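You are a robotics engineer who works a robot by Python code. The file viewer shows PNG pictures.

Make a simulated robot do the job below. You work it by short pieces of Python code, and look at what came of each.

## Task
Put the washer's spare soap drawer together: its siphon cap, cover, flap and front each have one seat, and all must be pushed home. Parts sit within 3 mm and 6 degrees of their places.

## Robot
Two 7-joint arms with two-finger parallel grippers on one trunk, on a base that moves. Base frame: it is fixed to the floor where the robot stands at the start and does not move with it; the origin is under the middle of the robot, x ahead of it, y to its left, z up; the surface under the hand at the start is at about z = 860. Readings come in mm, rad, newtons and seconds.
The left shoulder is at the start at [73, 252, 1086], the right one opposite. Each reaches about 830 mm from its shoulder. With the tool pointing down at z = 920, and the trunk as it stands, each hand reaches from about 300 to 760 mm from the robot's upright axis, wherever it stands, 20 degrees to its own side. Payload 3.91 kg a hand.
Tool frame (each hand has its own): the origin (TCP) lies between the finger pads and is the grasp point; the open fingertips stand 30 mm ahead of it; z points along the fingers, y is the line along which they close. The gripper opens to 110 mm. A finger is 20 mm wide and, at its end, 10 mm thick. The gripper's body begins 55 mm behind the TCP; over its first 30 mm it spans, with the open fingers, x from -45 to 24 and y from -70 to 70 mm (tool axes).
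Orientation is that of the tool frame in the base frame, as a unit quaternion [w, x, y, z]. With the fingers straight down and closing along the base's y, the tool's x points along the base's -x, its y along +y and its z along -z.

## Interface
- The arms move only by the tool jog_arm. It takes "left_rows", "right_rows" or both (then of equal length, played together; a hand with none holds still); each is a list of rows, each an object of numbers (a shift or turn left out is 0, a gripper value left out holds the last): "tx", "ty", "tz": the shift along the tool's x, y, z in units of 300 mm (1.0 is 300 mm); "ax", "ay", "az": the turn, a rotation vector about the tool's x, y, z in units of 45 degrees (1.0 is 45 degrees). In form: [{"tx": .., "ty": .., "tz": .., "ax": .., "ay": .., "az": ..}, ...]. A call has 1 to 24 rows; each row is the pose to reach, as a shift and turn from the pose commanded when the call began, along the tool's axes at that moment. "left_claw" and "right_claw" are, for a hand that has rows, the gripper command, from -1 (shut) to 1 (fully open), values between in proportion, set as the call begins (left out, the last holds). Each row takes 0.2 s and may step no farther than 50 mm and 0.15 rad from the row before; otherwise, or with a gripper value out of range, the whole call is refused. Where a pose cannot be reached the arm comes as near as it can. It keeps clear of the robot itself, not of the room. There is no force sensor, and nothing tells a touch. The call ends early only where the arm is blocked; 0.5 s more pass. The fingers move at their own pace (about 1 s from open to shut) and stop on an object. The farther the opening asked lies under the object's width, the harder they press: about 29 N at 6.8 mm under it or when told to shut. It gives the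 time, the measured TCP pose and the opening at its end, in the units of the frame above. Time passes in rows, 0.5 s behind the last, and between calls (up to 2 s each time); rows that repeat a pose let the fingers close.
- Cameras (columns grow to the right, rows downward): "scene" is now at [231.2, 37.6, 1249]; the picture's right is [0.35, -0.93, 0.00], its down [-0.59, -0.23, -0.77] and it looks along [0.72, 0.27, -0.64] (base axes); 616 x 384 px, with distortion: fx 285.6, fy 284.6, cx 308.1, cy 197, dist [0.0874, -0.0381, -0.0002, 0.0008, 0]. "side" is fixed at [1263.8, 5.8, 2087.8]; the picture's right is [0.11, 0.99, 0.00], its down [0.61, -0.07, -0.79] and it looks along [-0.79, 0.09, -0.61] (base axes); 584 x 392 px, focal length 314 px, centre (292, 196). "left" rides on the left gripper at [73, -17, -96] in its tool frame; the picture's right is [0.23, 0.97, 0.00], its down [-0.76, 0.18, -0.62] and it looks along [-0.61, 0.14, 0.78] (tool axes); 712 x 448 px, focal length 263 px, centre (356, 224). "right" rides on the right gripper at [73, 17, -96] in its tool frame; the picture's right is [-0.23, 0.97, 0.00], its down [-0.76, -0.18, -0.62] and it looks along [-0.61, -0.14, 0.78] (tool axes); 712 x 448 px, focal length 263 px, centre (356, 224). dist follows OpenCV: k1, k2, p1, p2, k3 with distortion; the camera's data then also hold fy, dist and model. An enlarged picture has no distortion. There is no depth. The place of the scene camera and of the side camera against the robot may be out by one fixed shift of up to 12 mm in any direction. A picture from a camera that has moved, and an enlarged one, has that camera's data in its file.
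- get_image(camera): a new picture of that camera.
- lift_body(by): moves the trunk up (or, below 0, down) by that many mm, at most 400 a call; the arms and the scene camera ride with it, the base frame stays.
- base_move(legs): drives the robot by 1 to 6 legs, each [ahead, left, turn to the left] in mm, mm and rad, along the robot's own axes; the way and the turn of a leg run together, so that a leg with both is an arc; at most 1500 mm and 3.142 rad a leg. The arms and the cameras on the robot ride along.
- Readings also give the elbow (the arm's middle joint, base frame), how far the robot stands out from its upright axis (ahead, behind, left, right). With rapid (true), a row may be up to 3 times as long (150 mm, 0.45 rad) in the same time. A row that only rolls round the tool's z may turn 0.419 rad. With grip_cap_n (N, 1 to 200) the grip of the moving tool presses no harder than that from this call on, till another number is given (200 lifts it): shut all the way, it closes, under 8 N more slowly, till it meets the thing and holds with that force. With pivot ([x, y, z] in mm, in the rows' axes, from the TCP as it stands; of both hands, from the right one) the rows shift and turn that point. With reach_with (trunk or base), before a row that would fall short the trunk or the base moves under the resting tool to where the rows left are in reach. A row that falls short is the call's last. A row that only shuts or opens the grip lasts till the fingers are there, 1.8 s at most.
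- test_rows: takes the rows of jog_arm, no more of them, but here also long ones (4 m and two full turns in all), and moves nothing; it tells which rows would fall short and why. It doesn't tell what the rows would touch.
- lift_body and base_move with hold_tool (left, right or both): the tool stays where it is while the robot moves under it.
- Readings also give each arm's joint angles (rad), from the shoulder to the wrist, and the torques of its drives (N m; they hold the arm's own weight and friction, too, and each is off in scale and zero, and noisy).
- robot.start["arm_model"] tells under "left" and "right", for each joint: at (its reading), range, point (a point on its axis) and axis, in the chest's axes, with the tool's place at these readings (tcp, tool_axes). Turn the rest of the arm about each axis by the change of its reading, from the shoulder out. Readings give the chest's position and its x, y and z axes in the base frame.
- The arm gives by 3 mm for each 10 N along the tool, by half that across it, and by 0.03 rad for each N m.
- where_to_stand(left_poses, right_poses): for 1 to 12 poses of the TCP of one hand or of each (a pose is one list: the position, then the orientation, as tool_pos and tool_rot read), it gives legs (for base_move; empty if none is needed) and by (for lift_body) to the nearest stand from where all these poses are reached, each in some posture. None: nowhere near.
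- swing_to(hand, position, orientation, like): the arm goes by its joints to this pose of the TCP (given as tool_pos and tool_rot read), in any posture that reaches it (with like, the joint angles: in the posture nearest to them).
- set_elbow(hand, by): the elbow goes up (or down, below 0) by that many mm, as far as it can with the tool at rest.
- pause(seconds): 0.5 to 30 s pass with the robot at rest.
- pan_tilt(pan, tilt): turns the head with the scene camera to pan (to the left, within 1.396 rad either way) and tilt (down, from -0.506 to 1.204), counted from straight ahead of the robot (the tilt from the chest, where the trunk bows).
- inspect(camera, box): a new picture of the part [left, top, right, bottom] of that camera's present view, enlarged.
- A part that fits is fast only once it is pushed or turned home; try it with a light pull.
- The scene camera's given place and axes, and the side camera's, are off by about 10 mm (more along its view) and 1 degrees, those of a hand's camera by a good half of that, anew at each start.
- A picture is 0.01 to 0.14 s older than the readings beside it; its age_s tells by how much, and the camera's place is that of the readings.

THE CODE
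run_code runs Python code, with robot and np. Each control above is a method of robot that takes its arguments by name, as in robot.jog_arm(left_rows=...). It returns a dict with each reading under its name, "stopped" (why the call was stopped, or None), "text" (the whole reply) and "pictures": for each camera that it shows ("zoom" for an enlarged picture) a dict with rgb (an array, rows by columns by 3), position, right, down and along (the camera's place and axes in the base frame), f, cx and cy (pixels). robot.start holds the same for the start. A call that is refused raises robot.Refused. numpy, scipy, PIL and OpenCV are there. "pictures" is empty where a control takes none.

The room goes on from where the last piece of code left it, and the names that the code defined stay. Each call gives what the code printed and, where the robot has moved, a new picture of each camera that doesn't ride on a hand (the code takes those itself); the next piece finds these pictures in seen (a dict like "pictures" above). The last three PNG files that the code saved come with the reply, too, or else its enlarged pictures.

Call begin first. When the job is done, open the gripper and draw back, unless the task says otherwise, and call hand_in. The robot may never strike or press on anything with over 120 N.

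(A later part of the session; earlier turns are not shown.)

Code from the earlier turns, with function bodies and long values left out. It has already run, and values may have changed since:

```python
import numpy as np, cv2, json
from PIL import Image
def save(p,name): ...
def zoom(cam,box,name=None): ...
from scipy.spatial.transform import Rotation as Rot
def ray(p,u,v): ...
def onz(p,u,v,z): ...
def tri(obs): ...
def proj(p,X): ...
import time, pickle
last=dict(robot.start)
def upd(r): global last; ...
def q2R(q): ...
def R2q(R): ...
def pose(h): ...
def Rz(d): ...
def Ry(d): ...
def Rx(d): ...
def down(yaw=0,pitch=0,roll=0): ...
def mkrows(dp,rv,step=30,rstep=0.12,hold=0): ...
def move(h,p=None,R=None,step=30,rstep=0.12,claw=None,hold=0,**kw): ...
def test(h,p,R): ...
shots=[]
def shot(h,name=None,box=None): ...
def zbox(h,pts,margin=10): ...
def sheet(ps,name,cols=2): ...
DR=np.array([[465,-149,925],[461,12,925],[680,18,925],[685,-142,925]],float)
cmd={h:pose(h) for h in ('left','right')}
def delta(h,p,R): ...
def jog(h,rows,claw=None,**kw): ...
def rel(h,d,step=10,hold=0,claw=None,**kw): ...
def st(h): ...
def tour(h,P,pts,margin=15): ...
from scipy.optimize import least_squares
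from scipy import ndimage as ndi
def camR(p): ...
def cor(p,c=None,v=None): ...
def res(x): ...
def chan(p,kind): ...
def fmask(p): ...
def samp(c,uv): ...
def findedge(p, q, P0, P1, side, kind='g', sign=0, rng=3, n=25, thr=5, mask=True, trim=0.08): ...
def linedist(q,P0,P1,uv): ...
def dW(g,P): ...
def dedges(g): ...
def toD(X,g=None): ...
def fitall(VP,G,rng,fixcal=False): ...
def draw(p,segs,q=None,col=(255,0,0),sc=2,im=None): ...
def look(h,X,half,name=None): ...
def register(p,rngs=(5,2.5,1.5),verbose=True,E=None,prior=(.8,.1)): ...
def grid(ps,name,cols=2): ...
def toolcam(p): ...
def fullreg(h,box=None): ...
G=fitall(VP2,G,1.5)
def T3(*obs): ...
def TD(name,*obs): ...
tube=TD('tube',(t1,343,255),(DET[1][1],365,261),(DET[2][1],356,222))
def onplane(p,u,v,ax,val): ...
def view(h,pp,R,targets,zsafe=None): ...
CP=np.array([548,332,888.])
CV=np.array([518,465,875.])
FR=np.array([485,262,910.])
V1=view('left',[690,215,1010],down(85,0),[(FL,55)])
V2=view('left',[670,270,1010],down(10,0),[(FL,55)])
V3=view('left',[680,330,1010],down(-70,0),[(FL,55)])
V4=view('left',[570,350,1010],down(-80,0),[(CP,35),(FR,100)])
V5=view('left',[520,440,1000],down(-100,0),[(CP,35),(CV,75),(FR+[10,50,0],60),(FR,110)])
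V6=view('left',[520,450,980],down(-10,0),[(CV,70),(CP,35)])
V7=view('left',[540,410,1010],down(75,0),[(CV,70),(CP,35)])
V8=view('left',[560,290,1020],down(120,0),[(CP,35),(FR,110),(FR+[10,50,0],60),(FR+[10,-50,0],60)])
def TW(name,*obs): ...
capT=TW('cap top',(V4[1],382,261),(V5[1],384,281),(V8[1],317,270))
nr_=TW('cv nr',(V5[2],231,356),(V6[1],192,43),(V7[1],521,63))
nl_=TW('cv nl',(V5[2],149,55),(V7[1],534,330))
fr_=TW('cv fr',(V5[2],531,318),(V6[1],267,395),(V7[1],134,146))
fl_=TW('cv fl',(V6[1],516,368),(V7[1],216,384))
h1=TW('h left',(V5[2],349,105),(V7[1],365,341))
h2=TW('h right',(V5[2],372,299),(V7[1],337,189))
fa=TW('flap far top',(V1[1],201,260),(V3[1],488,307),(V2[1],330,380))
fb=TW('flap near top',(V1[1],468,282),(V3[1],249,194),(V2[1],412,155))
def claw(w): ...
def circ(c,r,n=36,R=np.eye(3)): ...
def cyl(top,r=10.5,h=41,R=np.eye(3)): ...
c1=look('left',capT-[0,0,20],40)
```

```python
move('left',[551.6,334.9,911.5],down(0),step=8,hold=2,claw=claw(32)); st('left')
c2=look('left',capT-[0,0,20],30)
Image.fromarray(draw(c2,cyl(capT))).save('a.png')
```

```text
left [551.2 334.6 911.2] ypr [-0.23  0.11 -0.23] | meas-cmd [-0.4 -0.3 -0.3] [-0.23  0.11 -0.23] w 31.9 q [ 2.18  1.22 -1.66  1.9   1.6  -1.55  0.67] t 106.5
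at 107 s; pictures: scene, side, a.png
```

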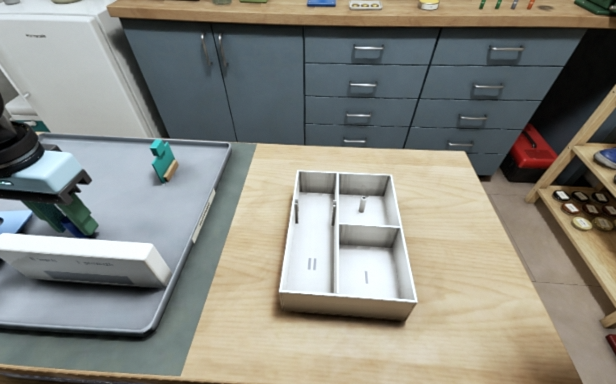

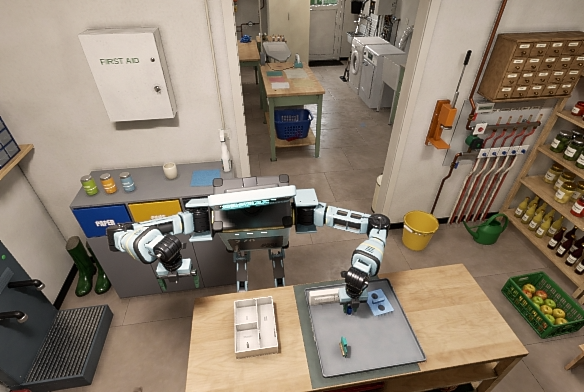

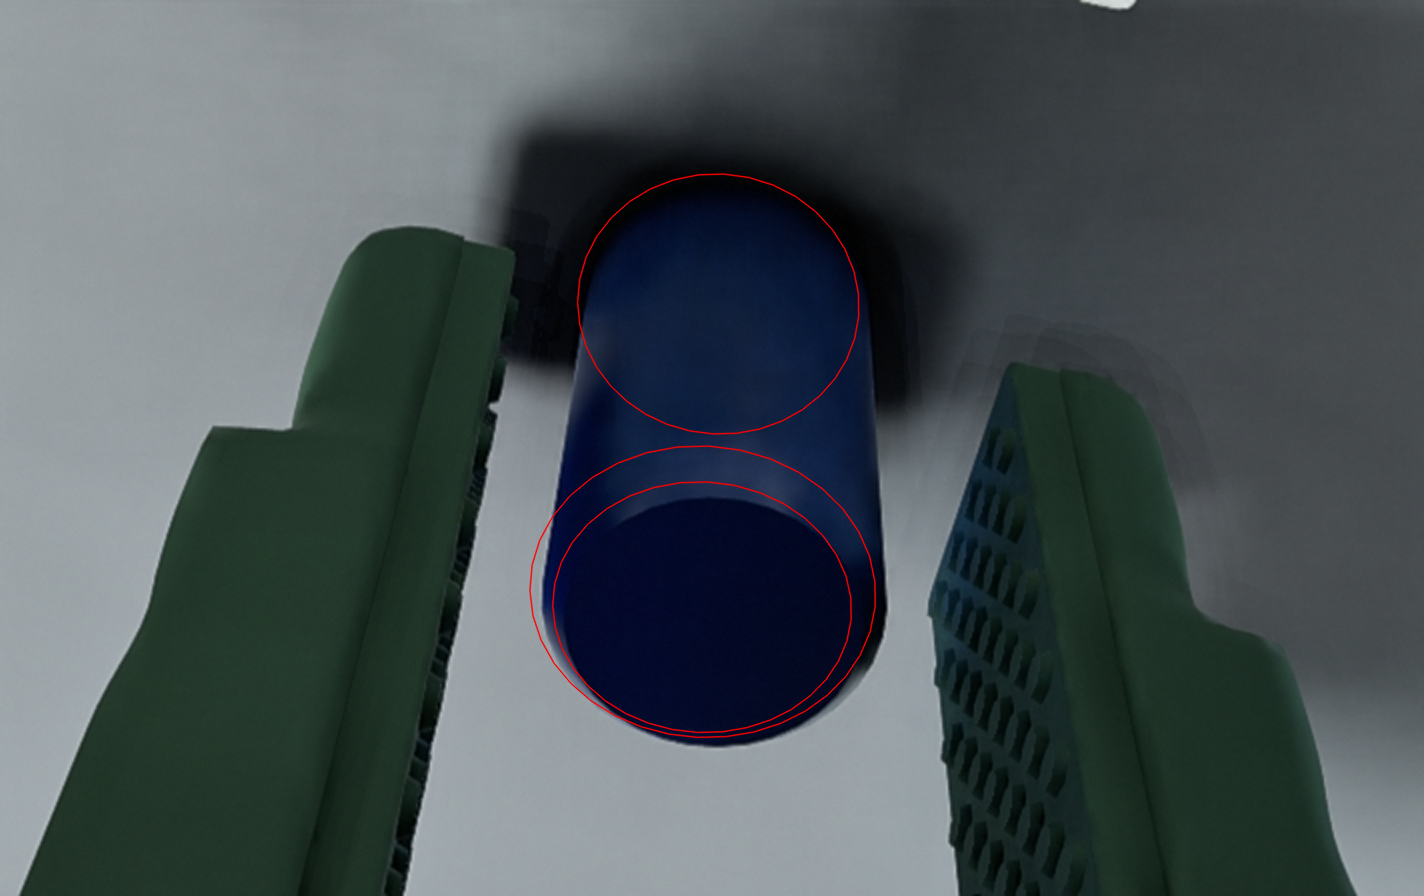

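```python
def grip(h,w,n=6,**kw):
    return jog(h,[dict(tx=0.,ty=0.,tz=0.,ax=0.,ay=0.,az=0.)]*n,claw=max(-1,claw(w)),**kw)
rel('left',[0.5,0.5,0])
grip('left',0,grip_cap_n=25); st('left')
c3=look('left',capT-[0,0,20],30)
rel('left',[0,0,30],step=8); rel('left',[0,0,70],step=20,hold=2); st('left')
p,R=pose('left')
c4=look('left',p+R@[0,0,25],30)
grid([c3,c4],'a.png')
```

```text
left [552.3 335.6 912.3] ypr [-0.23  0.11 -0.23] | meas-cmd [0.2 0.2 0.8] [-0.23  0.11 -0.23] w 19.6 q [ 2.18  1.22 -1.66  1.89  1.6  -1.55  0.67] t 108.8
left [ 552.7  336.6 1012. ] ypr [-0.23  0.11 -0.23] | meas-cmd [0.6 1.2 0.5] [-0.23  0.11 -0.23] w 19.6 q [ 2.32  1.19 -1.52  1.84  1.72 -1.79  0.67] t 111.3
at 111 s; pictures: scene, side, a.png
```

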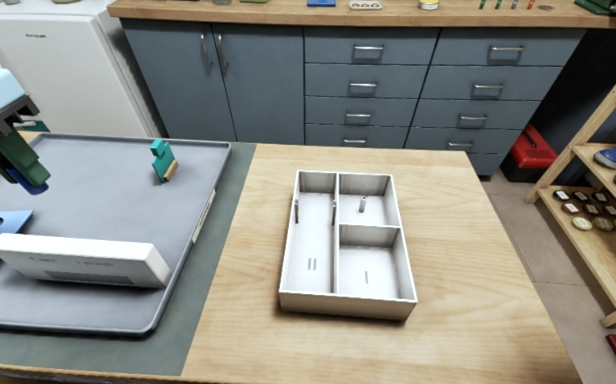

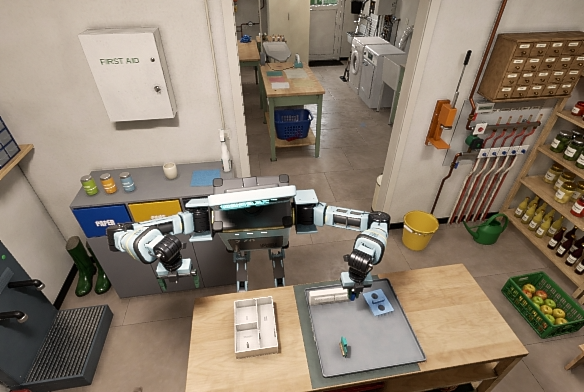

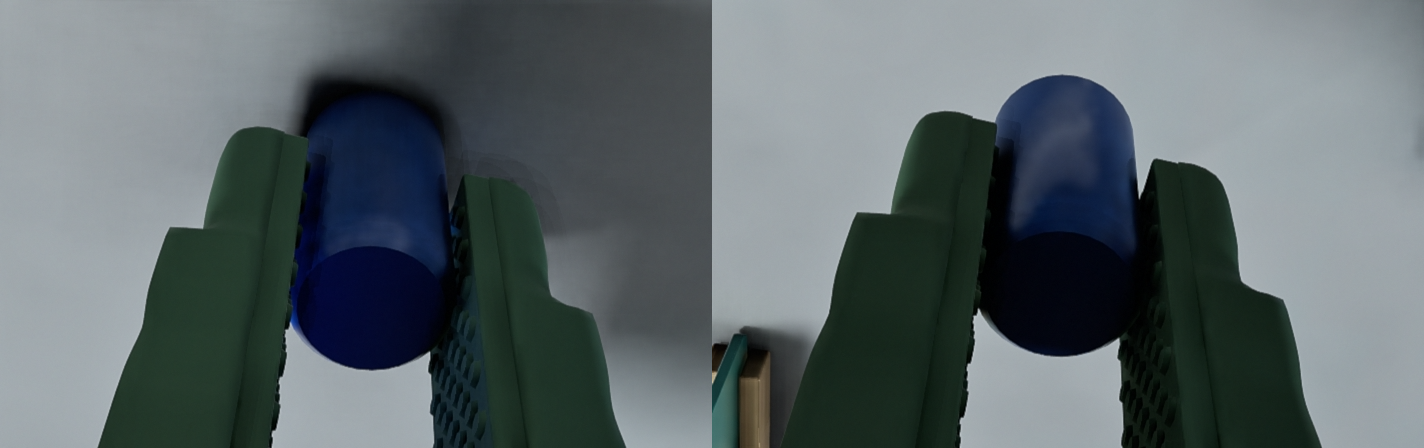

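```python
TUBE=dW(G,tube); print(TUBE)
move('left',[600,200,1030],down(0))
move('left',[TUBE[0],TUBE[1],1030],down(0))
move('left',[TUBE[0],TUBE[1],975],down(0),step=15,hold=2); st('left')
OBS=([650,-225,975],down(90,-30))
print(test('right',[620,-280,1020],down(90,-30)))
```

```text
[654.46 -92.66 897.36]
left [654.9 -91.9 972.6] ypr [ 0.11 -0.    0.11] | meas-cmd [ 0.44  0.76 -2.4 ] [ 0.11 -0.    0.11] w 19.6 q [ 2.2  -0.04 -1.57  1.02  1.67 -1.63  1.05] t 116.5
every row is in reach
at 117 s; pictures: scene, side
```

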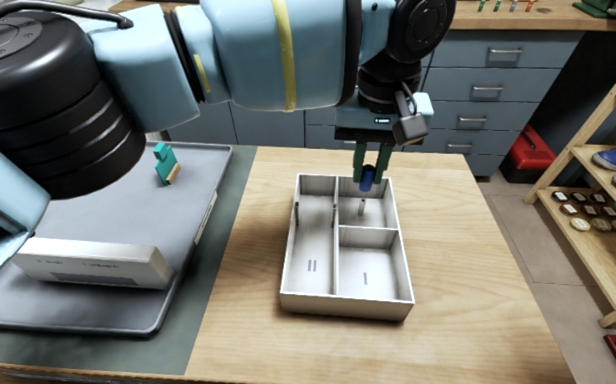

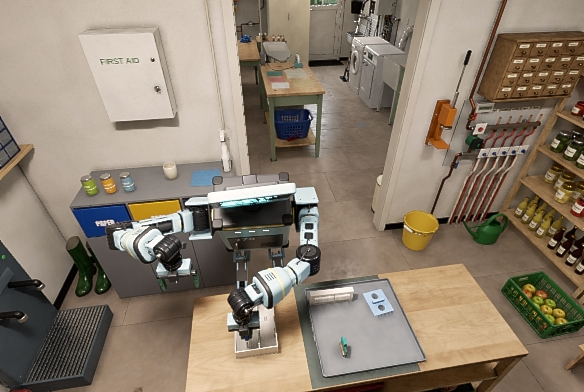

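```python
print(last['left_elbow'],last['chest position'])
move('right',[620,-290,1020],down(90,-30)); st('right')
print(test('right',*OBS))
move('right',*OBS,step=20,hold=3); st('right'); st('left')
aL=fullreg('left',zbox('left',DR,15)); aR=fullreg('right',zbox('right',DR,25))
p,R=pose('left')
bL=look('left',p+R@[0,0,30],35); bL['v']=aL['v']
bR=look('right',p+R@[0,0,45],45); bR['v']=aR['v']
grid([draw(aL,dedges(G),sc=1),draw(aR,dedges(G),sc=1),bL,bR],'a.png')
```

```text
[479.4, 158.0, 1142.6] [131.1, -49.9, 1113.8]
right [ 619.2 -290.3 1018. ] ypr [ 89.95 -30.     0.18] | meas-cmd [-0.8 -0.3 -2. ] [-0.    0.16  0.04] w 109.6 q [ 2.1   0.94 -1.38  1.62  2.   -1.44 -0.87] t 119.8
every row is in reach
right [ 649.9 -225.9  974.4] ypr [ 89.93 -29.92   0.27] | meas-cmd [-0.1 -0.9 -0.6] [-0.08  0.23  0.06] w 109.6 q [ 2.02  0.76 -1.4   1.53  1.9  -1.34 -0.83] t 121.5
left [654.8 -92.  973. ] ypr [ 0.11 -0.    0.11] | meas-cmd [ 0.34  0.66 -2.  ] [ 0.11 -0.    0.11] w 19.6 q [ 2.19 -0.04 -1.57  1.01  1.66 -1.62  1.05] t 121.5
reg [-1.51  0.43  0.95  0.03  0.03  0.1 ] [20, 26, 0, 14, 20, 23, 0, 14, 13, 14, 38, 24] med 0.25
reg [-0.29  1.03  0.38 -0.04  0.03  0.01] [32, 8, 19, 32, 33, 7, 18, 40, 21, 18, 40, 40] med 0.31
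at 122 s; pictures: scene, side, a.png
```

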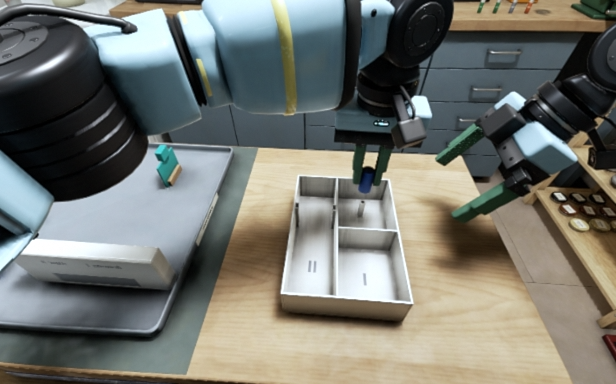

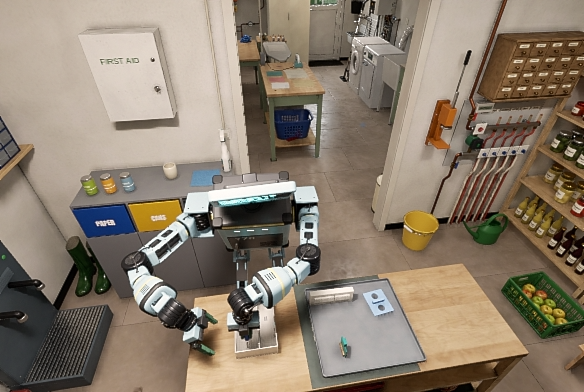

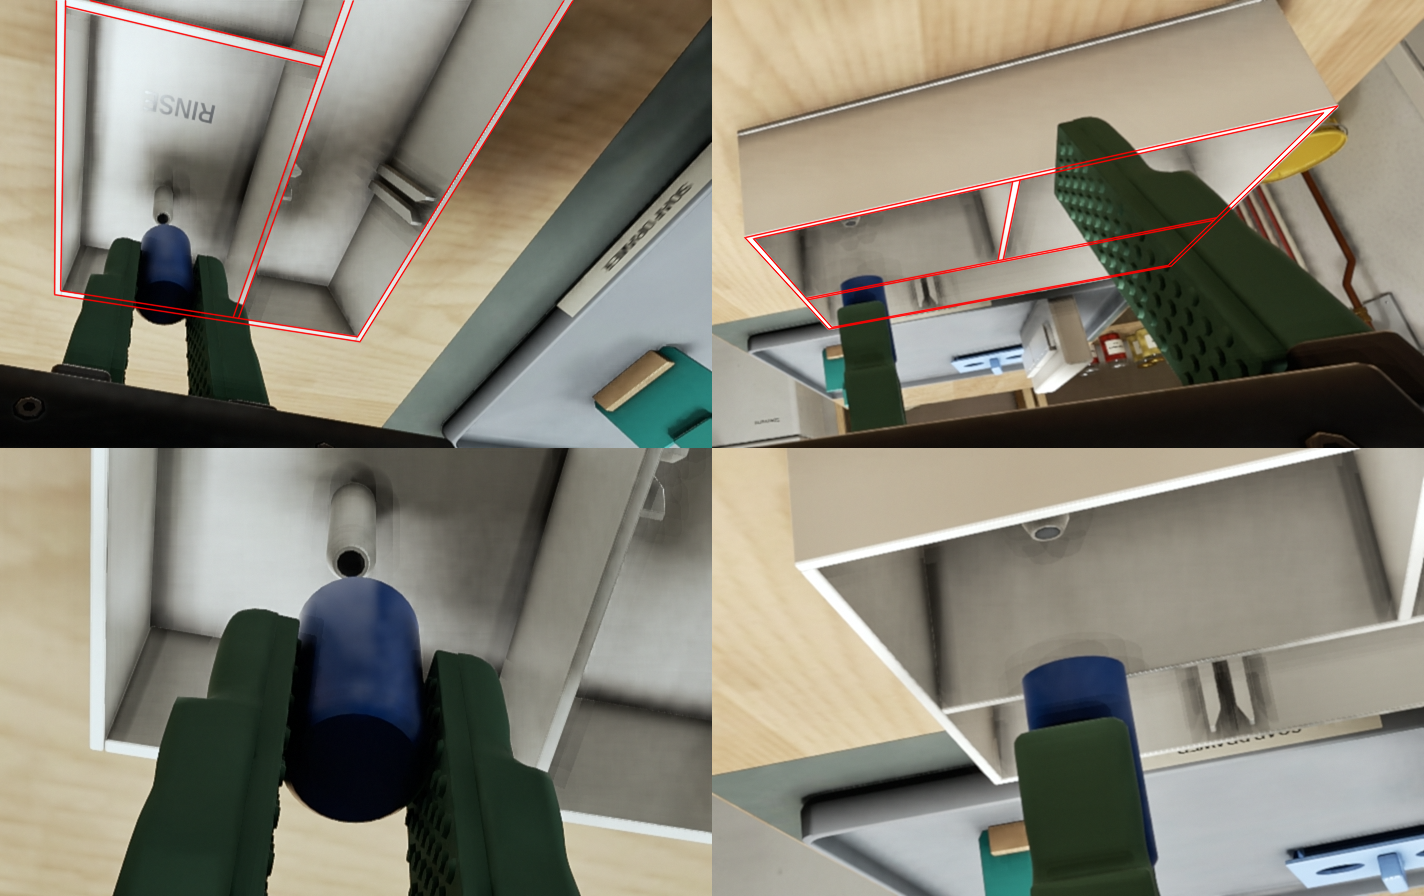

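```python
from scipy.spatial import ConvexHull
from skimage import measure
```

```text
Traceback (most recent call last):
  File "code30", line 3, in <module>
    from skimage import measure
ModuleNotFoundError: No module named 'skimage'
at 122 s; pictures: none, as the robot has not moved
```

```python
def hullpts(q,P):
    uv=proj(q,P); return uv[ConvexHull(uv).vertices]
def polydist(poly,uv):
    a=poly; b=np.roll(poly,-1,0); d=b-a; n=np.stack([d[:,1],-d[:,0]],1)/np.linalg.norm(d,axis=1)[:,None]
    return ((uv[:,None,:]-a[None])*n[None]).sum(2).max(1)
def blue_outline(p):
    a=ndi.gaussian_filter(p['rgb'].astype(float),(0.6,0.6,0))
    blue=(a[...,2]>a[...,0]*1.35+6)&(a[...,2]>a[...,1]*1.2)&(a[...,0]<95)
    blue=ndi.binary_fill_holes(ndi.binary_opening(blue,iterations=2))
    lab,n=ndi.label(blue); k=np.argmax(np.bincount(lab.ravel())[1:])+1; blue=lab==k
    c=max(cv2.findContours(blue.astype(np.uint8),cv2.RETR_EXTERNAL,cv2.CHAIN_APPROX_NONE)[0],key=len)[:,0,:].astype(float)+.5
    out=[]; r=a[...,0]
    for i in range(0,len(c),2):
        t=c[(i+5)%len(c)]-c[i-5]; t/=np.linalg.norm(t)+1e-9; n=np.array([-t[1],t[0]])
        if samp(blue.astype(float),(c[i]+4*n)[None])[0]>.5: n=-n
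        ss=np.arange(-4,5.01,.25); v=samp(r,c[i]+ss[:,None]*n)
        if v[-1]<75 or v[-1]-v[0]<35: continue
        g=np.gradient(v); k=g.argmax(); w=np.clip(g-.6*g[k],0,None); out.append(c[i]+n*(ss@w/w.sum()))
    return np.array(out)
ang=np.linspace(0,2*np.pi,72,endpoint=False); UC=np.stack([np.cos(ang),np.sin(ang),0*ang],1)
def capP(x):
    R=Rot.from_rotvec(np.radians([x[3],x[4],0])).as_matrix(); r,h=x[5],x[6]
    P=np.vstack([UC*r,UC*r+[0,0,h-1.5],UC*(r-1.5)+[0,0,h]]); return P@R.T+x[:3]
def fitcap(ps,x0):
    D=[(cor(p),blue_outline(p)) for p in ps]
    def res(x): return np.concatenate([polydist(hullpts(q,capP(x)),uv) for q,uv in D]+[[(x[5]-10.4)/.1,(x[6]-41)/.5,x[3]/1,x[4]/1]])
    s=least_squares(res,x0,loss='soft_l1',f_scale=.7); print('cap',s.x,'med',np.median(abs(s.fun)),[len(d[1]) for d in D])
    ims=[]
    for p,(q,uv) in zip(ps,D):
        im=p['rgb'].copy(); cv2.polylines(im,[((hullpts(q,capP(s.x))-.5)*16).astype(np.int32)],True,(255,0,0),1,cv2.LINE_AA,4)
        for u in uv[::3]: im[int(u[1]),int(u[0])]=(255,255,0)
        ims.append(draw(p,circ(TUBE,2.65)+circ(TUBE-[0,0,2],4.7),q,(0,255,0),1,im))
    return s.x,ims
def truepose(p):
    v=p['v']; return p['tp']+v[:3],Rot.from_rotvec(np.radians(v[3:])).as_matrix()@p['tR']
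p,R=truepose(bL)
xc,ims=fitcap([bL,bR],np.array([*(p+R@[0,0,46]),0,0,10.4,41]))
grid(ims,'a.png')
capB_tool=R.T@(xc[:3]-p); print('cap bottom in tool',capB_tool,'offset from tube',xc[:3]-TUBE)
print('tube seen L',onz(cor(bL),350,115,TUBE[2])-TUBE,'R',onz(cor(bR),336,85,TUBE[2])-TUBE)
```

```text
cap [654.05 -90.83 929.     0.27  -0.29  10.23  40.89] med 0.2795199842975506 [104, 173]
cap bottom in tool [-0.79  0.63 44.95] offset from tube [-0.41  1.84 31.64]
tube seen L [ 0.24 -0.05  0.  ] R [-0.08  0.21  0.  ]
at 122 s; pictures: a.png
```

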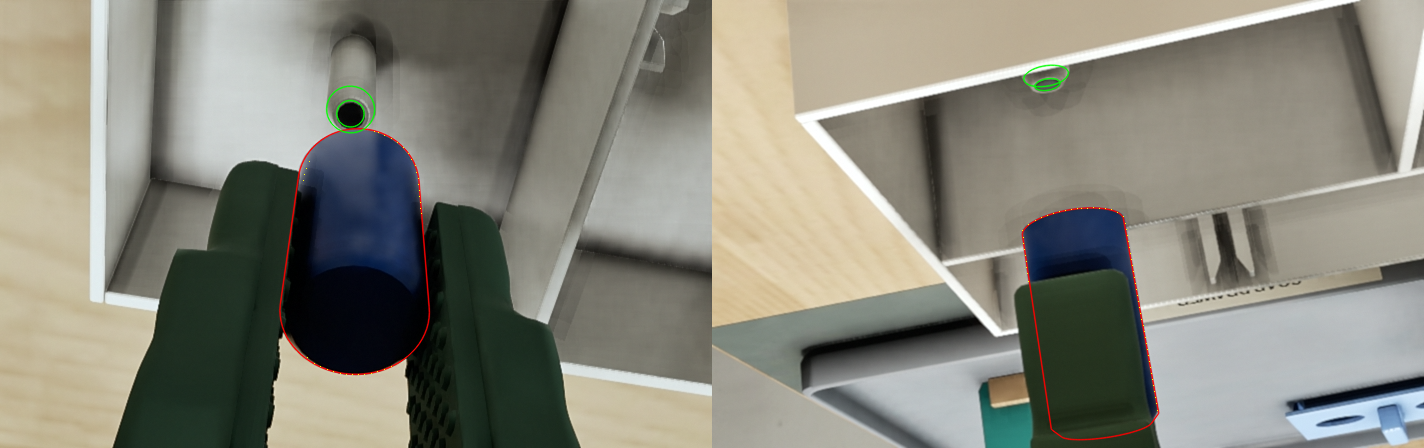

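```python
def where(h='left',verbose=False,E=None):
    a=shot(h,None,zbox(h,DR,15)); register(a,verbose=verbose,E=E); return a,truepose(a)
def caperr():
    a,(p,R)=where(); e=p+R@capB_tool-TUBE; print('cap-tube',e,'v',a['v'],'meas-cmd',pose('left')[0]-cmd['left'][0]); return e,a
rel('left',[0.4,-1.8,-15],step=5,hold=2); e,a=caperr()
rel('left',[-e[0],-e[1],5-e[2]],step=4,hold=2); e,a=caperr()
if np.hypot(*e[:2])>.4:
    rel('left',[-e[0],-e[1],0],step=4,hold=2); e,a=caperr()
p,R=pose('left')
bL=look('left',p+R@[0,0,30],35); bL['v']=a['v']
aR,_=where('right'); bR=look('right',p+R@[0,0,30],45); bR['v']=aR['v']
grid([draw(b,circ(TUBE,2.65)+cyl(truepose(a)[0]+R@capB_tool+[0,0,41],10.3),sc=1) for b in (bL,bR)],'a.png')
```

```text
cap-tube [ 0.67  0.33 18.47] v [-1.01  0.01  1.08  0.03  0.06  0.11] meas-cmd [ 0.54  1.36 -0.3 ]
cap-tube [ 1.15 -0.4   5.65] v [0.2  0.89 0.77 0.03 0.1  0.12] meas-cmd [0.51 0.09 0.67]
cap-tube [ 1.12 -0.63  5.31] v [ 0.04 -0.04  1.53  0.03  0.06  0.1 ] meas-cmd [ 1.76  0.39 -0.43]
at 125 s; pictures: scene, side, a.png
```

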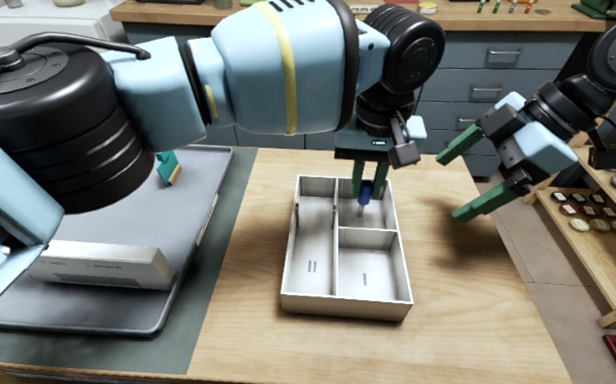

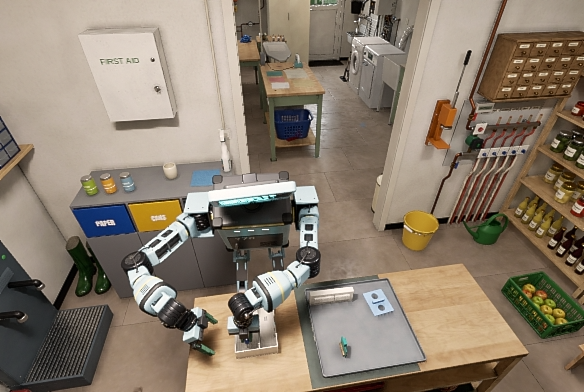

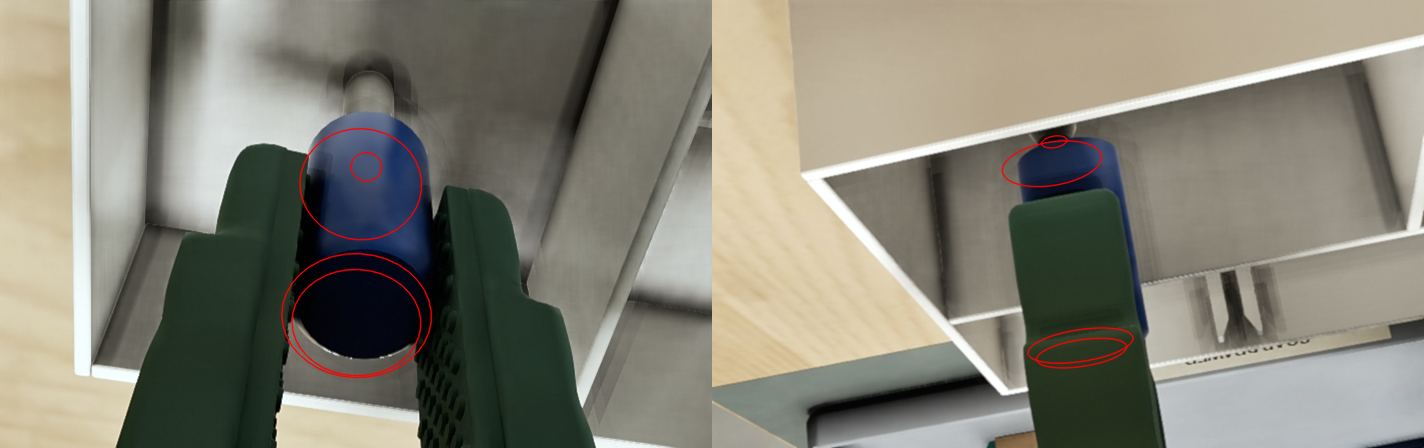

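```python
for h in ('left','right'):
    L=[];seenp=set()
    for p in shots:
        if p['hand']==h and tuple(p['position']) not in seenp:
            seenp.add(tuple(p['position']))
            L.append(np.r_[p['id'],p['tR'].T@(p['position']-p['tp']),Rot.from_matrix(p['tR'].T@camR(p)).as_rotvec(degrees=True)])
    print(h);print(np.array(L))
print(a['position'],bL['position'],aR['position'],bR['position'])
```

```text
left
[[ 25.    70.38 -16.64 -95.98 -32.25 -25.6   73.78]
 [ 27.    71.8  -16.6  -97.04 -32.42 -25.66  73.81]
 [ 29.    74.5  -15.06 -96.96 -32.67 -25.96  73.7 ]
 [ 31.    74.71 -16.07 -96.18 -32.41 -25.97  73.9 ]
 [ 33.    71.13 -15.48 -95.4  -32.48 -25.83  73.87]
 [ 35.    71.31 -14.9  -97.04 -32.35 -25.76  73.69]
 [ 37.    72.09 -17.32 -95.97 -32.52 -25.72  73.58]
 [ 39.    70.82 -15.79 -96.14 -32.49 -25.88  73.73]
 [ 41.    71.36 -17.04 -96.52 -32.46 -25.79  73.78]
 [ 48.    73.39 -14.05 -94.55 -32.58 -25.72  73.82]
 [ 52.    74.19 -16.88 -96.05 -32.41 -25.69  73.73]
 [ 56.    70.02 -16.08 -96.09 -32.49 -25.7   73.8 ]
 [ 60.    71.96 -18.2  -95.48 -32.49 -25.86  73.61]
 [ 62.    70.69 -15.21 -96.22 -32.54 -25.98  73.76]
 [ 64.    72.86 -15.96 -96.05 -32.41 -25.91  73.8 ]
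 [ 66.    72.99 -14.91 -96.26 -32.44 -25.76  73.81]
 [ 69.    75.01 -15.58 -96.1  -32.63 -25.85  73.79]
 [ 74.    71.22 -14.77 -95.9  -32.55 -25.71  73.82]
 [ 77.    70.58 -17.59 -95.88 -32.6  -25.84  73.62]
 [ 80.    71.73 -18.52 -95.46 -32.53 -25.85  73.66]
 [ 85.    70.96 -16.71 -97.19 -32.58 -25.78  73.81]
 [ 86.    71.24 -15.07 -97.1  -32.44 -25.74  73.78]
 [ 87.    71.43 -15.47 -95.   -32.47 -25.71  73.73]
 [ 88.    72.92 -17.98 -95.78 -32.51 -25.82  73.82]
 [ 89.    70.23 -16.07 -96.33 -32.38 -25.86  73.99]
 [ 93.    71.23 -16.57 -95.33 -32.42 -25.81  74.06]
 [ 94.    72.33 -15.66 -95.43 -32.46 -25.94  73.98]
 [ 95.    73.13 -15.66 -95.83 -32.42 -25.83  74.02]]
right
[[  0.    71.83  19.65 -95.92 -27.34 -34.55  98.69]
 [  3.    71.83  17.35 -96.02 -27.35 -34.65  98.52]
 [  5.    72.28  18.77 -95.53 -27.32 -34.63  98.67]
 [  7.    71.62  18.85 -95.65 -27.42 -34.59  98.66]
 [  9.    73.03  17.03 -93.82 -27.48 -34.39  98.8 ]
 [ 11.    71.97  18.51 -95.6  -27.39 -34.44  98.69]
 [ 13.    74.27  17.02 -96.48 -27.43 -34.47  98.68]
 [ 15.    73.51  17.94 -95.72 -27.4  -34.57  98.77]
 [ 17.    72.04  17.82 -96.76 -27.59 -34.52  98.84]
 [ 19.    70.92  17.58 -96.62 -27.48 -34.57  98.87]
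 [ 21.    71.2   17.01 -96.3  -27.34 -34.63  98.67]
 [ 23.    70.85  15.99 -95.96 -27.6  -34.57  98.76]
 [ 90.    71.52  16.21 -95.42 -27.39 -34.69  98.74]
 [ 97.    71.55  15.74 -95.48 -27.55 -34.48  98.7 ]]
[ 581.7 -110.  1041.9] [ 581.7 -110.  1041.9] [ 634.  -335.7 1021.6] [ 634.  -335.7 1021.6]
at 125 s; pictures: none, as the robot has not moved
```

```python
MNT={'left':(np.array([73,-17,-96.]),Rot.from_rotvec([-32.48,-25.8,73.8],degrees=True).as_matrix()),'right':(np.array([73,17,-96.]),Rot.from_rotvec([-27.43,-34.56,98.72],degrees=True).as_matrix())}
def settool(p):
    t,Rm=MNT[p['hand']]; p['tR']=camR(p)@Rm.T; p['tp']=p['position']-p['tR']@t
for p in shots: settool(p)
def shot(h,name=None,box=None):
    r=robot.get_image(camera=h) if box is None else robot.inspect(camera=h,box=[int(b) for b in box])
    p=r['pictures'][h if box is None else 'zoom']; p['hand']=h; settool(p)
    shots.append(p); p['id']=len(shots)-1
    if name: save(p,name)
    return p
p,R=truepose(shots[91]); print('earlier',R.T@(xc[:3]-p))
p,R=truepose(bL)
xc2,ims=fitcap([bL,bR],np.array([*(p+R@[0,0,45]),0,0,10.4,41]))
print('cap bottom in tool',R.T@(xc2[:3]-p),'offset from tube',xc2[:3]-TUBE)
capB_tool=R.T@(xc2[:3]-p)
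grid(ims,'a.png')
print([ (s['id'],s['tp']+s['v'][:3]) for s in shots[89:96] if 'v' in s and s['hand']=='left'],cmd['left'][0])
```

```text
earlier [ 1.93  0.08 45.21]
cap [652.53 -92.74 902.24   0.49  -0.42  10.14  41.24] med 0.33735032284328526 [105, 140]
cap bottom in tool [ 2.07  0.1  45.17] offset from tube [-1.92 -0.07  4.88]
[(89, array([656.04, -90.97, 974.21])), (91, array([656.04, -90.97, 974.21])), (93, array([656.12, -92.91, 960.04])), (94, array([655.73, -92.8 , 947.47])), (95, array([654.69, -92.96, 947.4 ]))] [653.04 -94.39 946.53]
at 125 s; pictures: a.png
```

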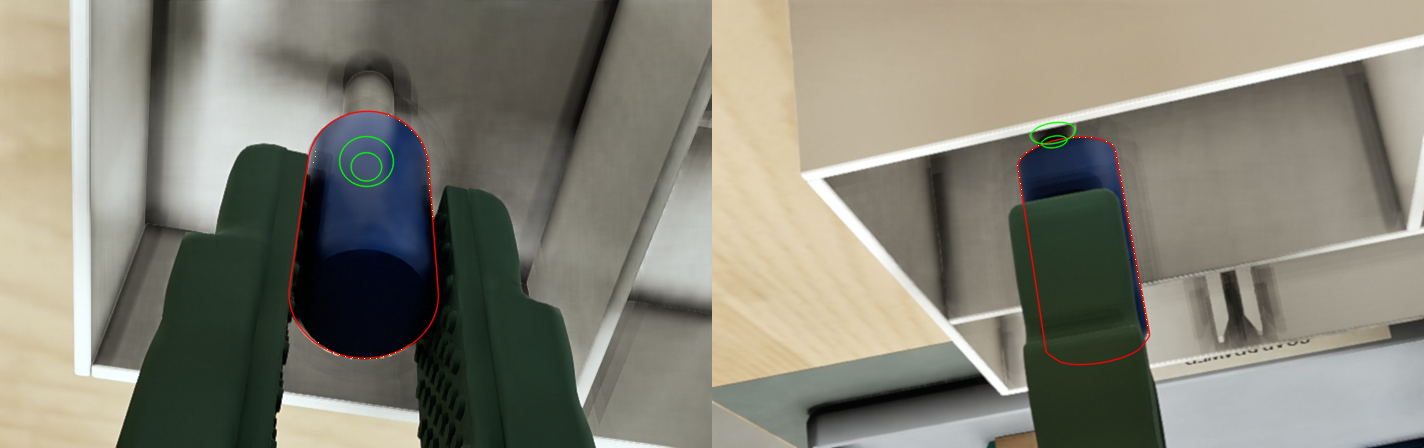

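```python
def caperr():
    a,(p,R)=where(); e=p+R@capB_tool-TUBE; print('cap-tube',e,'true-cmd',p-cmd['left'][0],'w',last['left_grip_width']); return e,a
rel('left',[1.9,0.1,0],step=4,hold=2); e,a=caperr()
if np.hypot(*e[:2])>.4:
    rel('left',[-e[0],-e[1],0],step=4,hold=2); e,a=caperr()
for i in range(3):
    rel('left',[0,0,-5.5],step=2,hold=1); e,a=caperr()
p,R=pose('left')
bL=look('left',p+R@[0,0,30],35); bL['v']=a['v']
aR,_=where('right'); bR=look('right',p+R@[0,0,30],45); bR['v']=aR['v']
grid([draw(b,cyl(truepose(a)[0]+R@capB_tool+[0,0,41],10.3),sc=1) for b in (bL,bR)],'a.png')
```

```text
cap-tube [-0.2  -0.94  5.02] true-cmd [1.43 0.46 1.02] w 19.6
cap-tube [-0.35  1.31  5.04] true-cmd [1.11 1.85 1.04] w 19.6
cap-tube [-0.57 -0.   -0.82] true-cmd [0.81 0.51 0.68] w 19.6
cap-tube [-0.48 -0.01 -6.27] true-cmd [0.95 0.45 0.73] w 19.6
cap-tube [ -0.31   0.85 -11.35] true-cmd [1.04 1.4  1.15] w 19.6
at 129 s; pictures: scene, side, a.png
```

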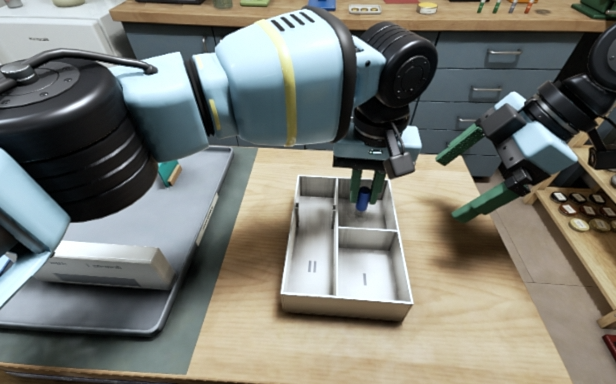

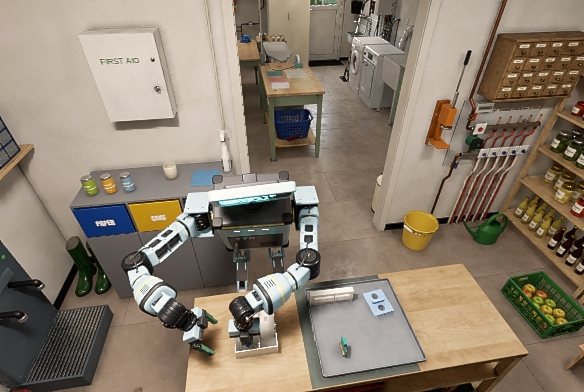

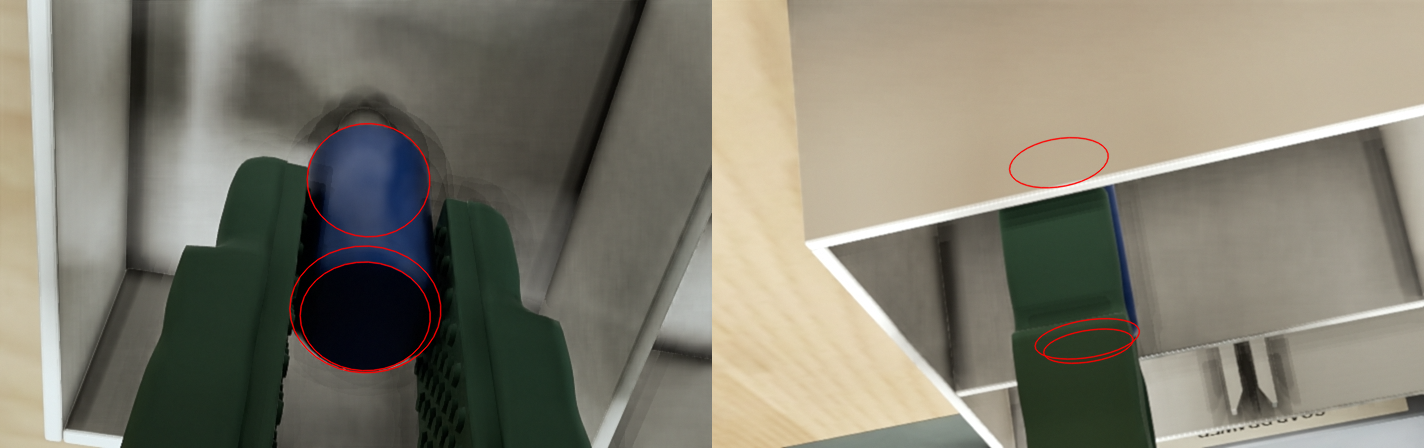

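```python
rel('left',[0,-0.3,-5],step=2,hold=1); e,a=caperr()
for i in range(9):
    rel('left',[0,0,-2.5],step=1.5,hold=1); e,a=caperr(); print('   tq',last['left_joint torques'])
    if truepose(a)[0][2]-cmd['left'][0][2]>5.5: break
p,R=pose('left')
bL=look('left',p+R@[0,0,30],35); bL['v']=a['v']
Image.fromarray(draw(bL,cyl(truepose(a)[0]+R@capB_tool+[0,0,41],10.3),sc=2)).save('a.png')
```

```text
cap-tube [ -0.27   0.87 -17.03] true-cmd [1.12 1.77 0.47] w 19.6
cap-tube [ -0.27  -0.23 -19.53] true-cmd [1.14 0.47 0.47] w 19.6
   tq [21.27, 1.02, 7.8, 0.53, -0.07, -0.1, 0.04]
cap-tube [ -0.27   0.9  -21.37] true-cmd [1.12 1.75 1.13] w 19.6
   tq [20.05, 0.27, 7.36, -0.13, -0.15, -0.16, -0.05]
cap-tube [ -0.25   0.87 -24.1 ] true-cmd [1.16 1.64 0.9 ] w 19.6
   tq [20.18, -0.08, 7.68, 0.17, -0.17, 0.0, -0.05]
cap-tube [ -0.24   0.91 -26.31] true-cmd [1.19 1.68 1.19] w 19.6
   tq [20.39, 0.07, 7.33, 0.16, -0.12, 0.05, 0.01]
cap-tube [ -0.19   0.86 -28.46] true-cmd [1.24 1.68 1.54] w 19.6
   tq [20.72, -0.11, 7.62, 0.23, -0.08, -0.05, -0.04]
cap-tube [ -0.23   0.87 -30.58] true-cmd [1.2  1.67 1.92] w 19.6
   tq [20.57, 0.23, 7.58, 0.36, -0.11, -0.01, 0.0]
cap-tube [ -0.07   0.3  -32.49] true-cmd [1.31 1.08 2.51] w 19.6
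   tq [18.64, -0.78, 7.22, 0.3, 0.05, 0.16, -0.06]
cap-tube [ -0.03   0.27 -32.46] true-cmd [1.33 1.09 5.04] w 19.6
   tq [15.88, -0.62, 5.58, 0.25, -0.1, 0.13, 0.0]
cap-tube [  0.03   0.26 -32.47] true-cmd [1.37 1.09 7.54] w 19.6
   tq [14.12, -0.68, 4.54, 0.34, -0.02, 0.12, -0.01]
at 136 s; pictures: scene, side, a.png
```

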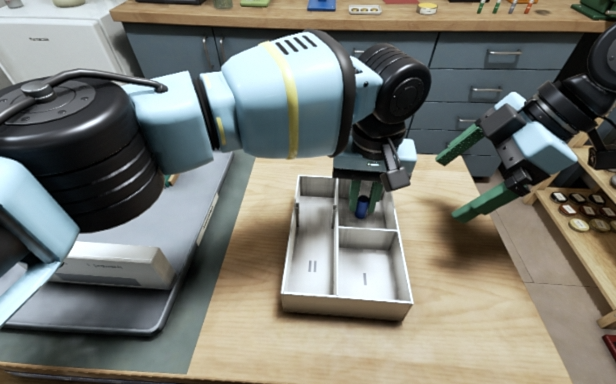

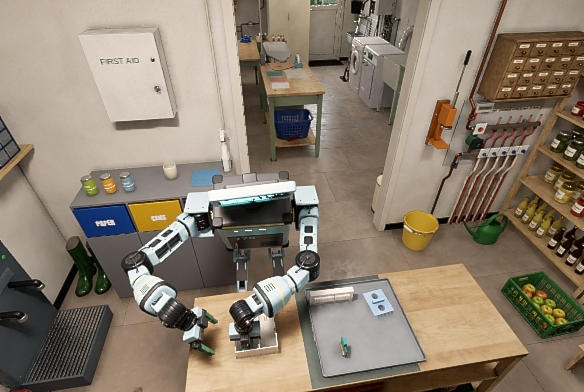

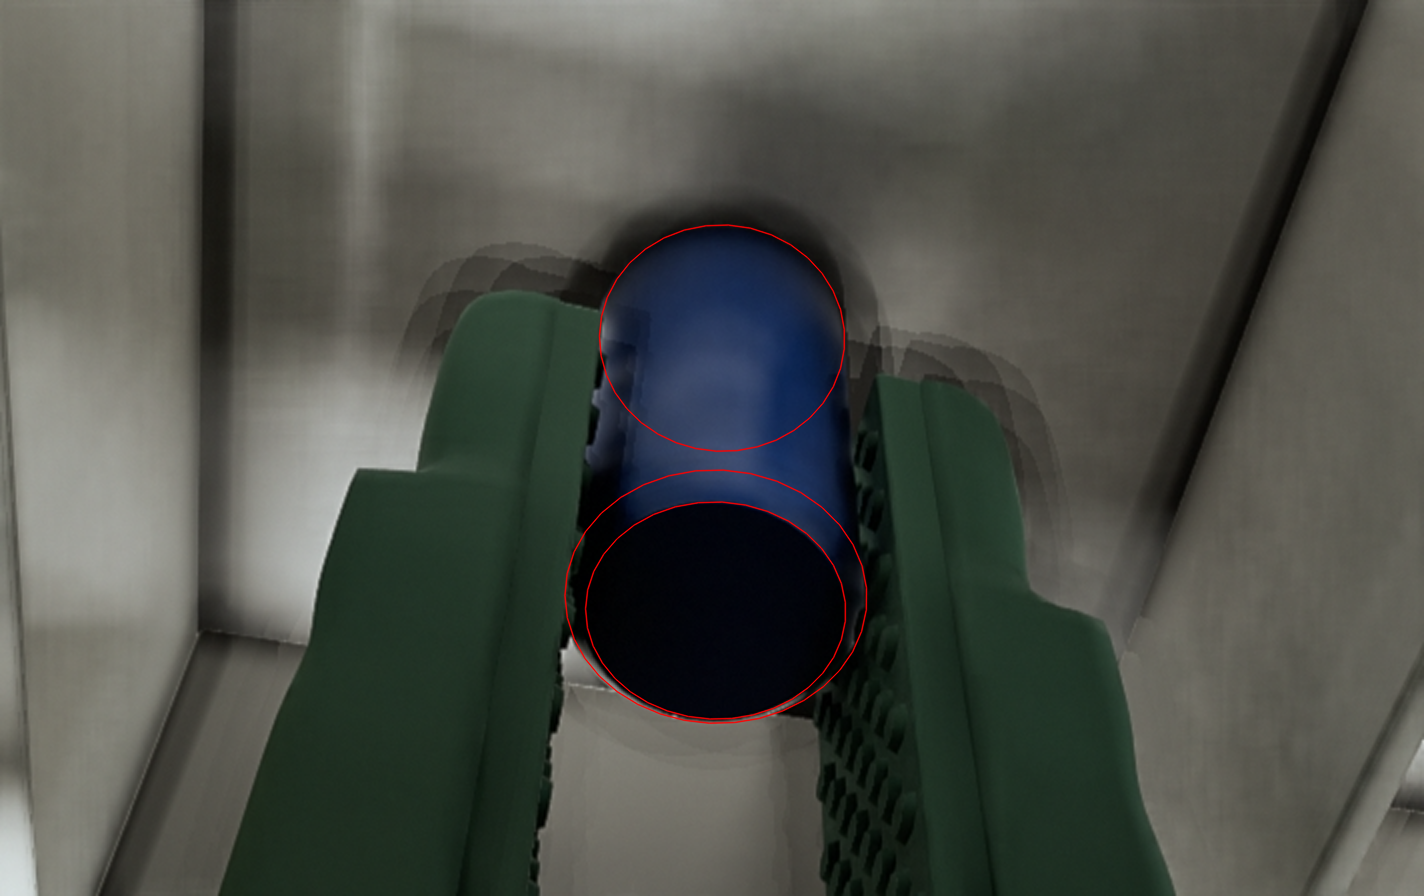

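```python
rel('left',[0,0,-2],step=1,hold=3); e,a=caperr()
rel('left',[0,0,8],step=2,hold=1); e,a=caperr(); print('   tq',last['left_joint torques'])
r0=shot('right',None,zbox('right',DR,25)); register(r0)
for i in range(3):
    rel('left',[0,0,1.0],step=1,hold=2); e,a=caperr(); print('   tq',last['left_joint torques'],a['v'])
r1=shot('right',None,zbox('right',DR,25)); register(r1)
p,R=pose('left')
bL=look('left',p+R@[0,0,30],35); bL['v']=a['v']
grid([r0,r1,draw(bL,cyl(truepose(a)[0]+R@capB_tool+[0,0,41],10.3),sc=1),draw(a,dedges(G),sc=1)],'a.png')
```

```text
cap-tube [  0.13   0.25 -32.47] true-cmd [1.43 1.09 9.53] w 19.6
cap-tube [ -0.01   0.2  -32.53] true-cmd [1.37 1.01 1.47] w 19.6
   tq [20.31, 0.08, 7.77, -0.08, -0.16, -0.2, -0.07]
reg [ 0.44  1.49  0.41 -0.02  0.01  0.05] [26, 2, 19, 23, 28, 6, 18, 40, 19, 18, 40, 40] med 0.30
cap-tube [  0.02   0.2  -32.45] true-cmd [1.37 1.   0.55] w 19.6
   tq [22.13, 0.52, 8.16, 0.38, -0.12, -0.01, 0.0] [-0.36  0.08  1.46 -0.    0.02  0.08]
cap-tube [  0.01   0.21 -32.32] true-cmd [ 1.33  1.06 -0.31] w 19.6
   tq [21.96, 0.4, 8.41, 0.01, -0.02, -0.11, -0.01] [ 0.03  0.19  0.43 -0.01  0.05 -0.  ]
cap-tube [  0.25  -0.95 -31.06] true-cmd [ 1.46 -0.04 -0.05] w 19.6
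   tq [21.56, -0.1, 8.34, -0.23, 0.03, -0.21, -0.05] [-1.04  0.49 -0.96 -0.05  0.03 -0.01]
reg [-0.08  1.8  -1.49 -0.1   0.38 -0.02] [19, 0, 19, 24, 28, 11, 1, 38, 21, 19, 40, 40] med 0.29
at 141 s; pictures: scene, side, a.png
```

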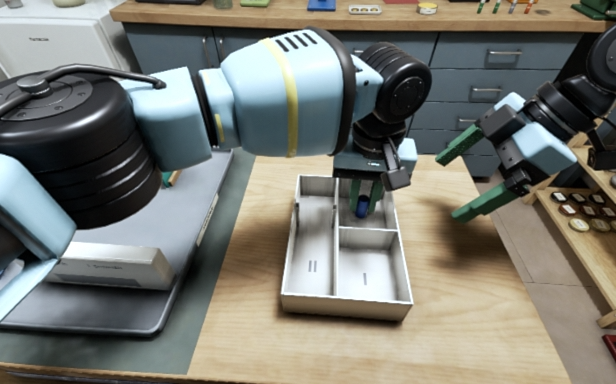

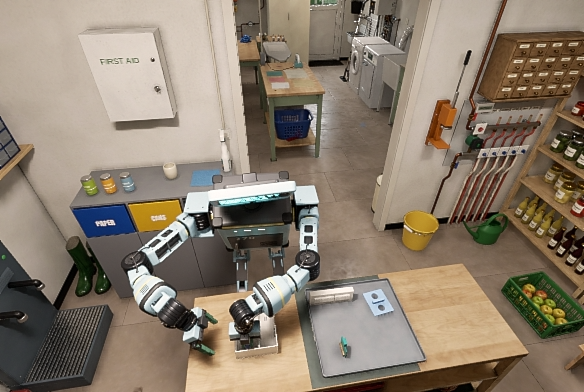

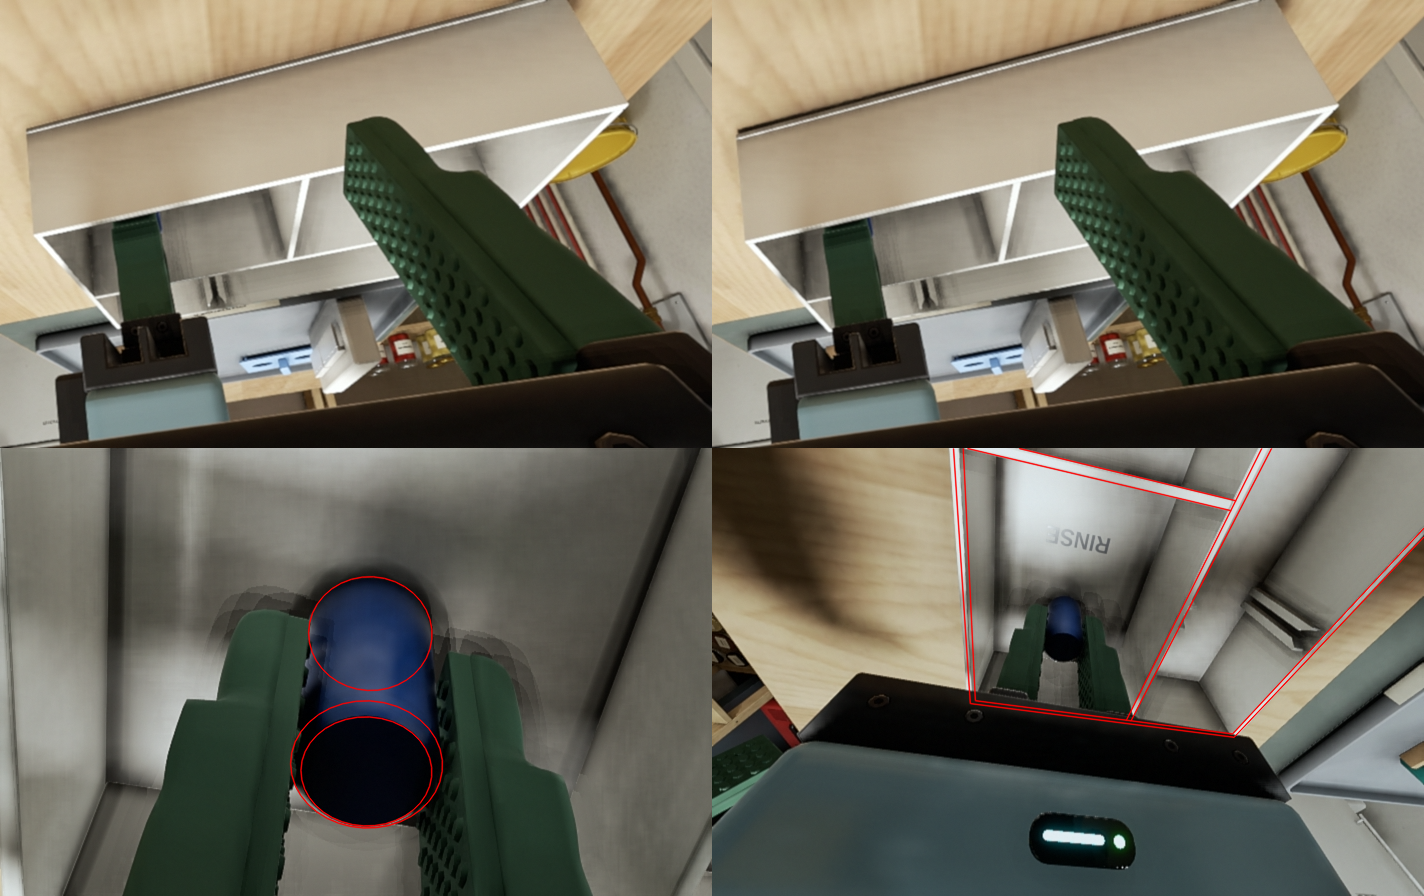

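```python
rel('left',[0,0,-4.0],step=1,hold=2); e,a=caperr()
grip('left',34,n=5); 
rel('left',[0,0,30],step=8); rel('left',[-10,10,45],step=15,hold=2); st('left')
def register(p,rngs=(5,2.5,1.5),verbose=True,E=None,prior=(1.0,.1),starts=None):
    E=dedges(G) if E is None else E
    best=None
    if starts is None:
        starts=[np.zeros(6)]+[np.r_[d,0,0,0] for d in ([0,1.2,0],[0,-1.2,0],[1.2,0,0],[-1.2,0,0],[0,0,1.2],[0,0,-1.2])]
    for v in starts:
        for rng in rngs:
            q=cor(p,None,v); data=[findedge(p,q,a,b,sd,k,sg,rng=rng,thr=6,n=40) for a,b,sd,k,sg in E]
            def res(v):
                q=cor(p,None,v); out=[v/np.array([prior[0]]*3+[prior[1]]*3)]
                for e,uv in zip(E,data):
                    if len(uv):
                        r=linedist(q,e[0],e[1],uv)/(0.25*rng); out.append(np.sign(r)*np.sqrt(np.log1p(r*r))*.45)
                return np.concatenate(out)
            s=least_squares(res,v,max_nfev=12); v=s.x
        score=np.sum(np.exp(-(s.fun[6:]/.45)**2))-2*np.sum(s.fun[:6]**2)
        if best is None or score>best[0]: best=(score,v,[len(d) for d in data],np.median(abs(s.fun[6:])))
    p['v']=best[1]
    if verbose: print('reg',best[1],best[2],'med %.2f score %.0f'%(best[3],best[0]))
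    return best[1]
t=time.time(); register(a); print(time.time()-t)
aL,_=where('left',True); aR,_=where('right',True)
bL=look('left',TUBE,40); bL['v']=aL['v']; bR=look('right',TUBE,40); bR['v']=aR['v']
top=TUBE+[0,0,-32.4+41]
grid([draw(aL,dedges(G),sc=1),draw(aR,dedges(G),sc=1),draw(bL,cyl(top,10.3),sc=1),draw(bR,cyl(top,10.3),sc=1)],'a.png')
```

```text
cap-tube [ -0.23   0.11 -32.41] true-cmd [1.21 0.93 2.59] w 19.6
left [645.  -85.2 981. ] ypr [-0.11  0.    0.  ] | meas-cmd [-0.14 -1.55 -1.53] [ 0.   -0.   -0.11] w 34.8 q [ 2.21  0.01 -1.56  1.1   1.68 -1.64  1.1 ] t 145.9
reg [ 0.44  0.67  0.83  0.02 -0.02  0.09] [15, 19, 0, 0, 19, 17, 0, 0, 12, 18, 27, 14] med 0.29 score 77
1.500908374786377
reg [ 0.13  0.8   0.38  0.01 -0.    0.05] [22, 28, 0, 18, 22, 24, 0, 18, 10, 14, 24, 40] med 0.18 score 159
reg [-0.8   1.65 -0.18 -0.01 -0.02  0.03] [30, 11, 19, 32, 29, 8, 18, 40, 23, 23, 40, 40] med 0.29 score 179
at 146 s; pictures: scene, side, a.png
```

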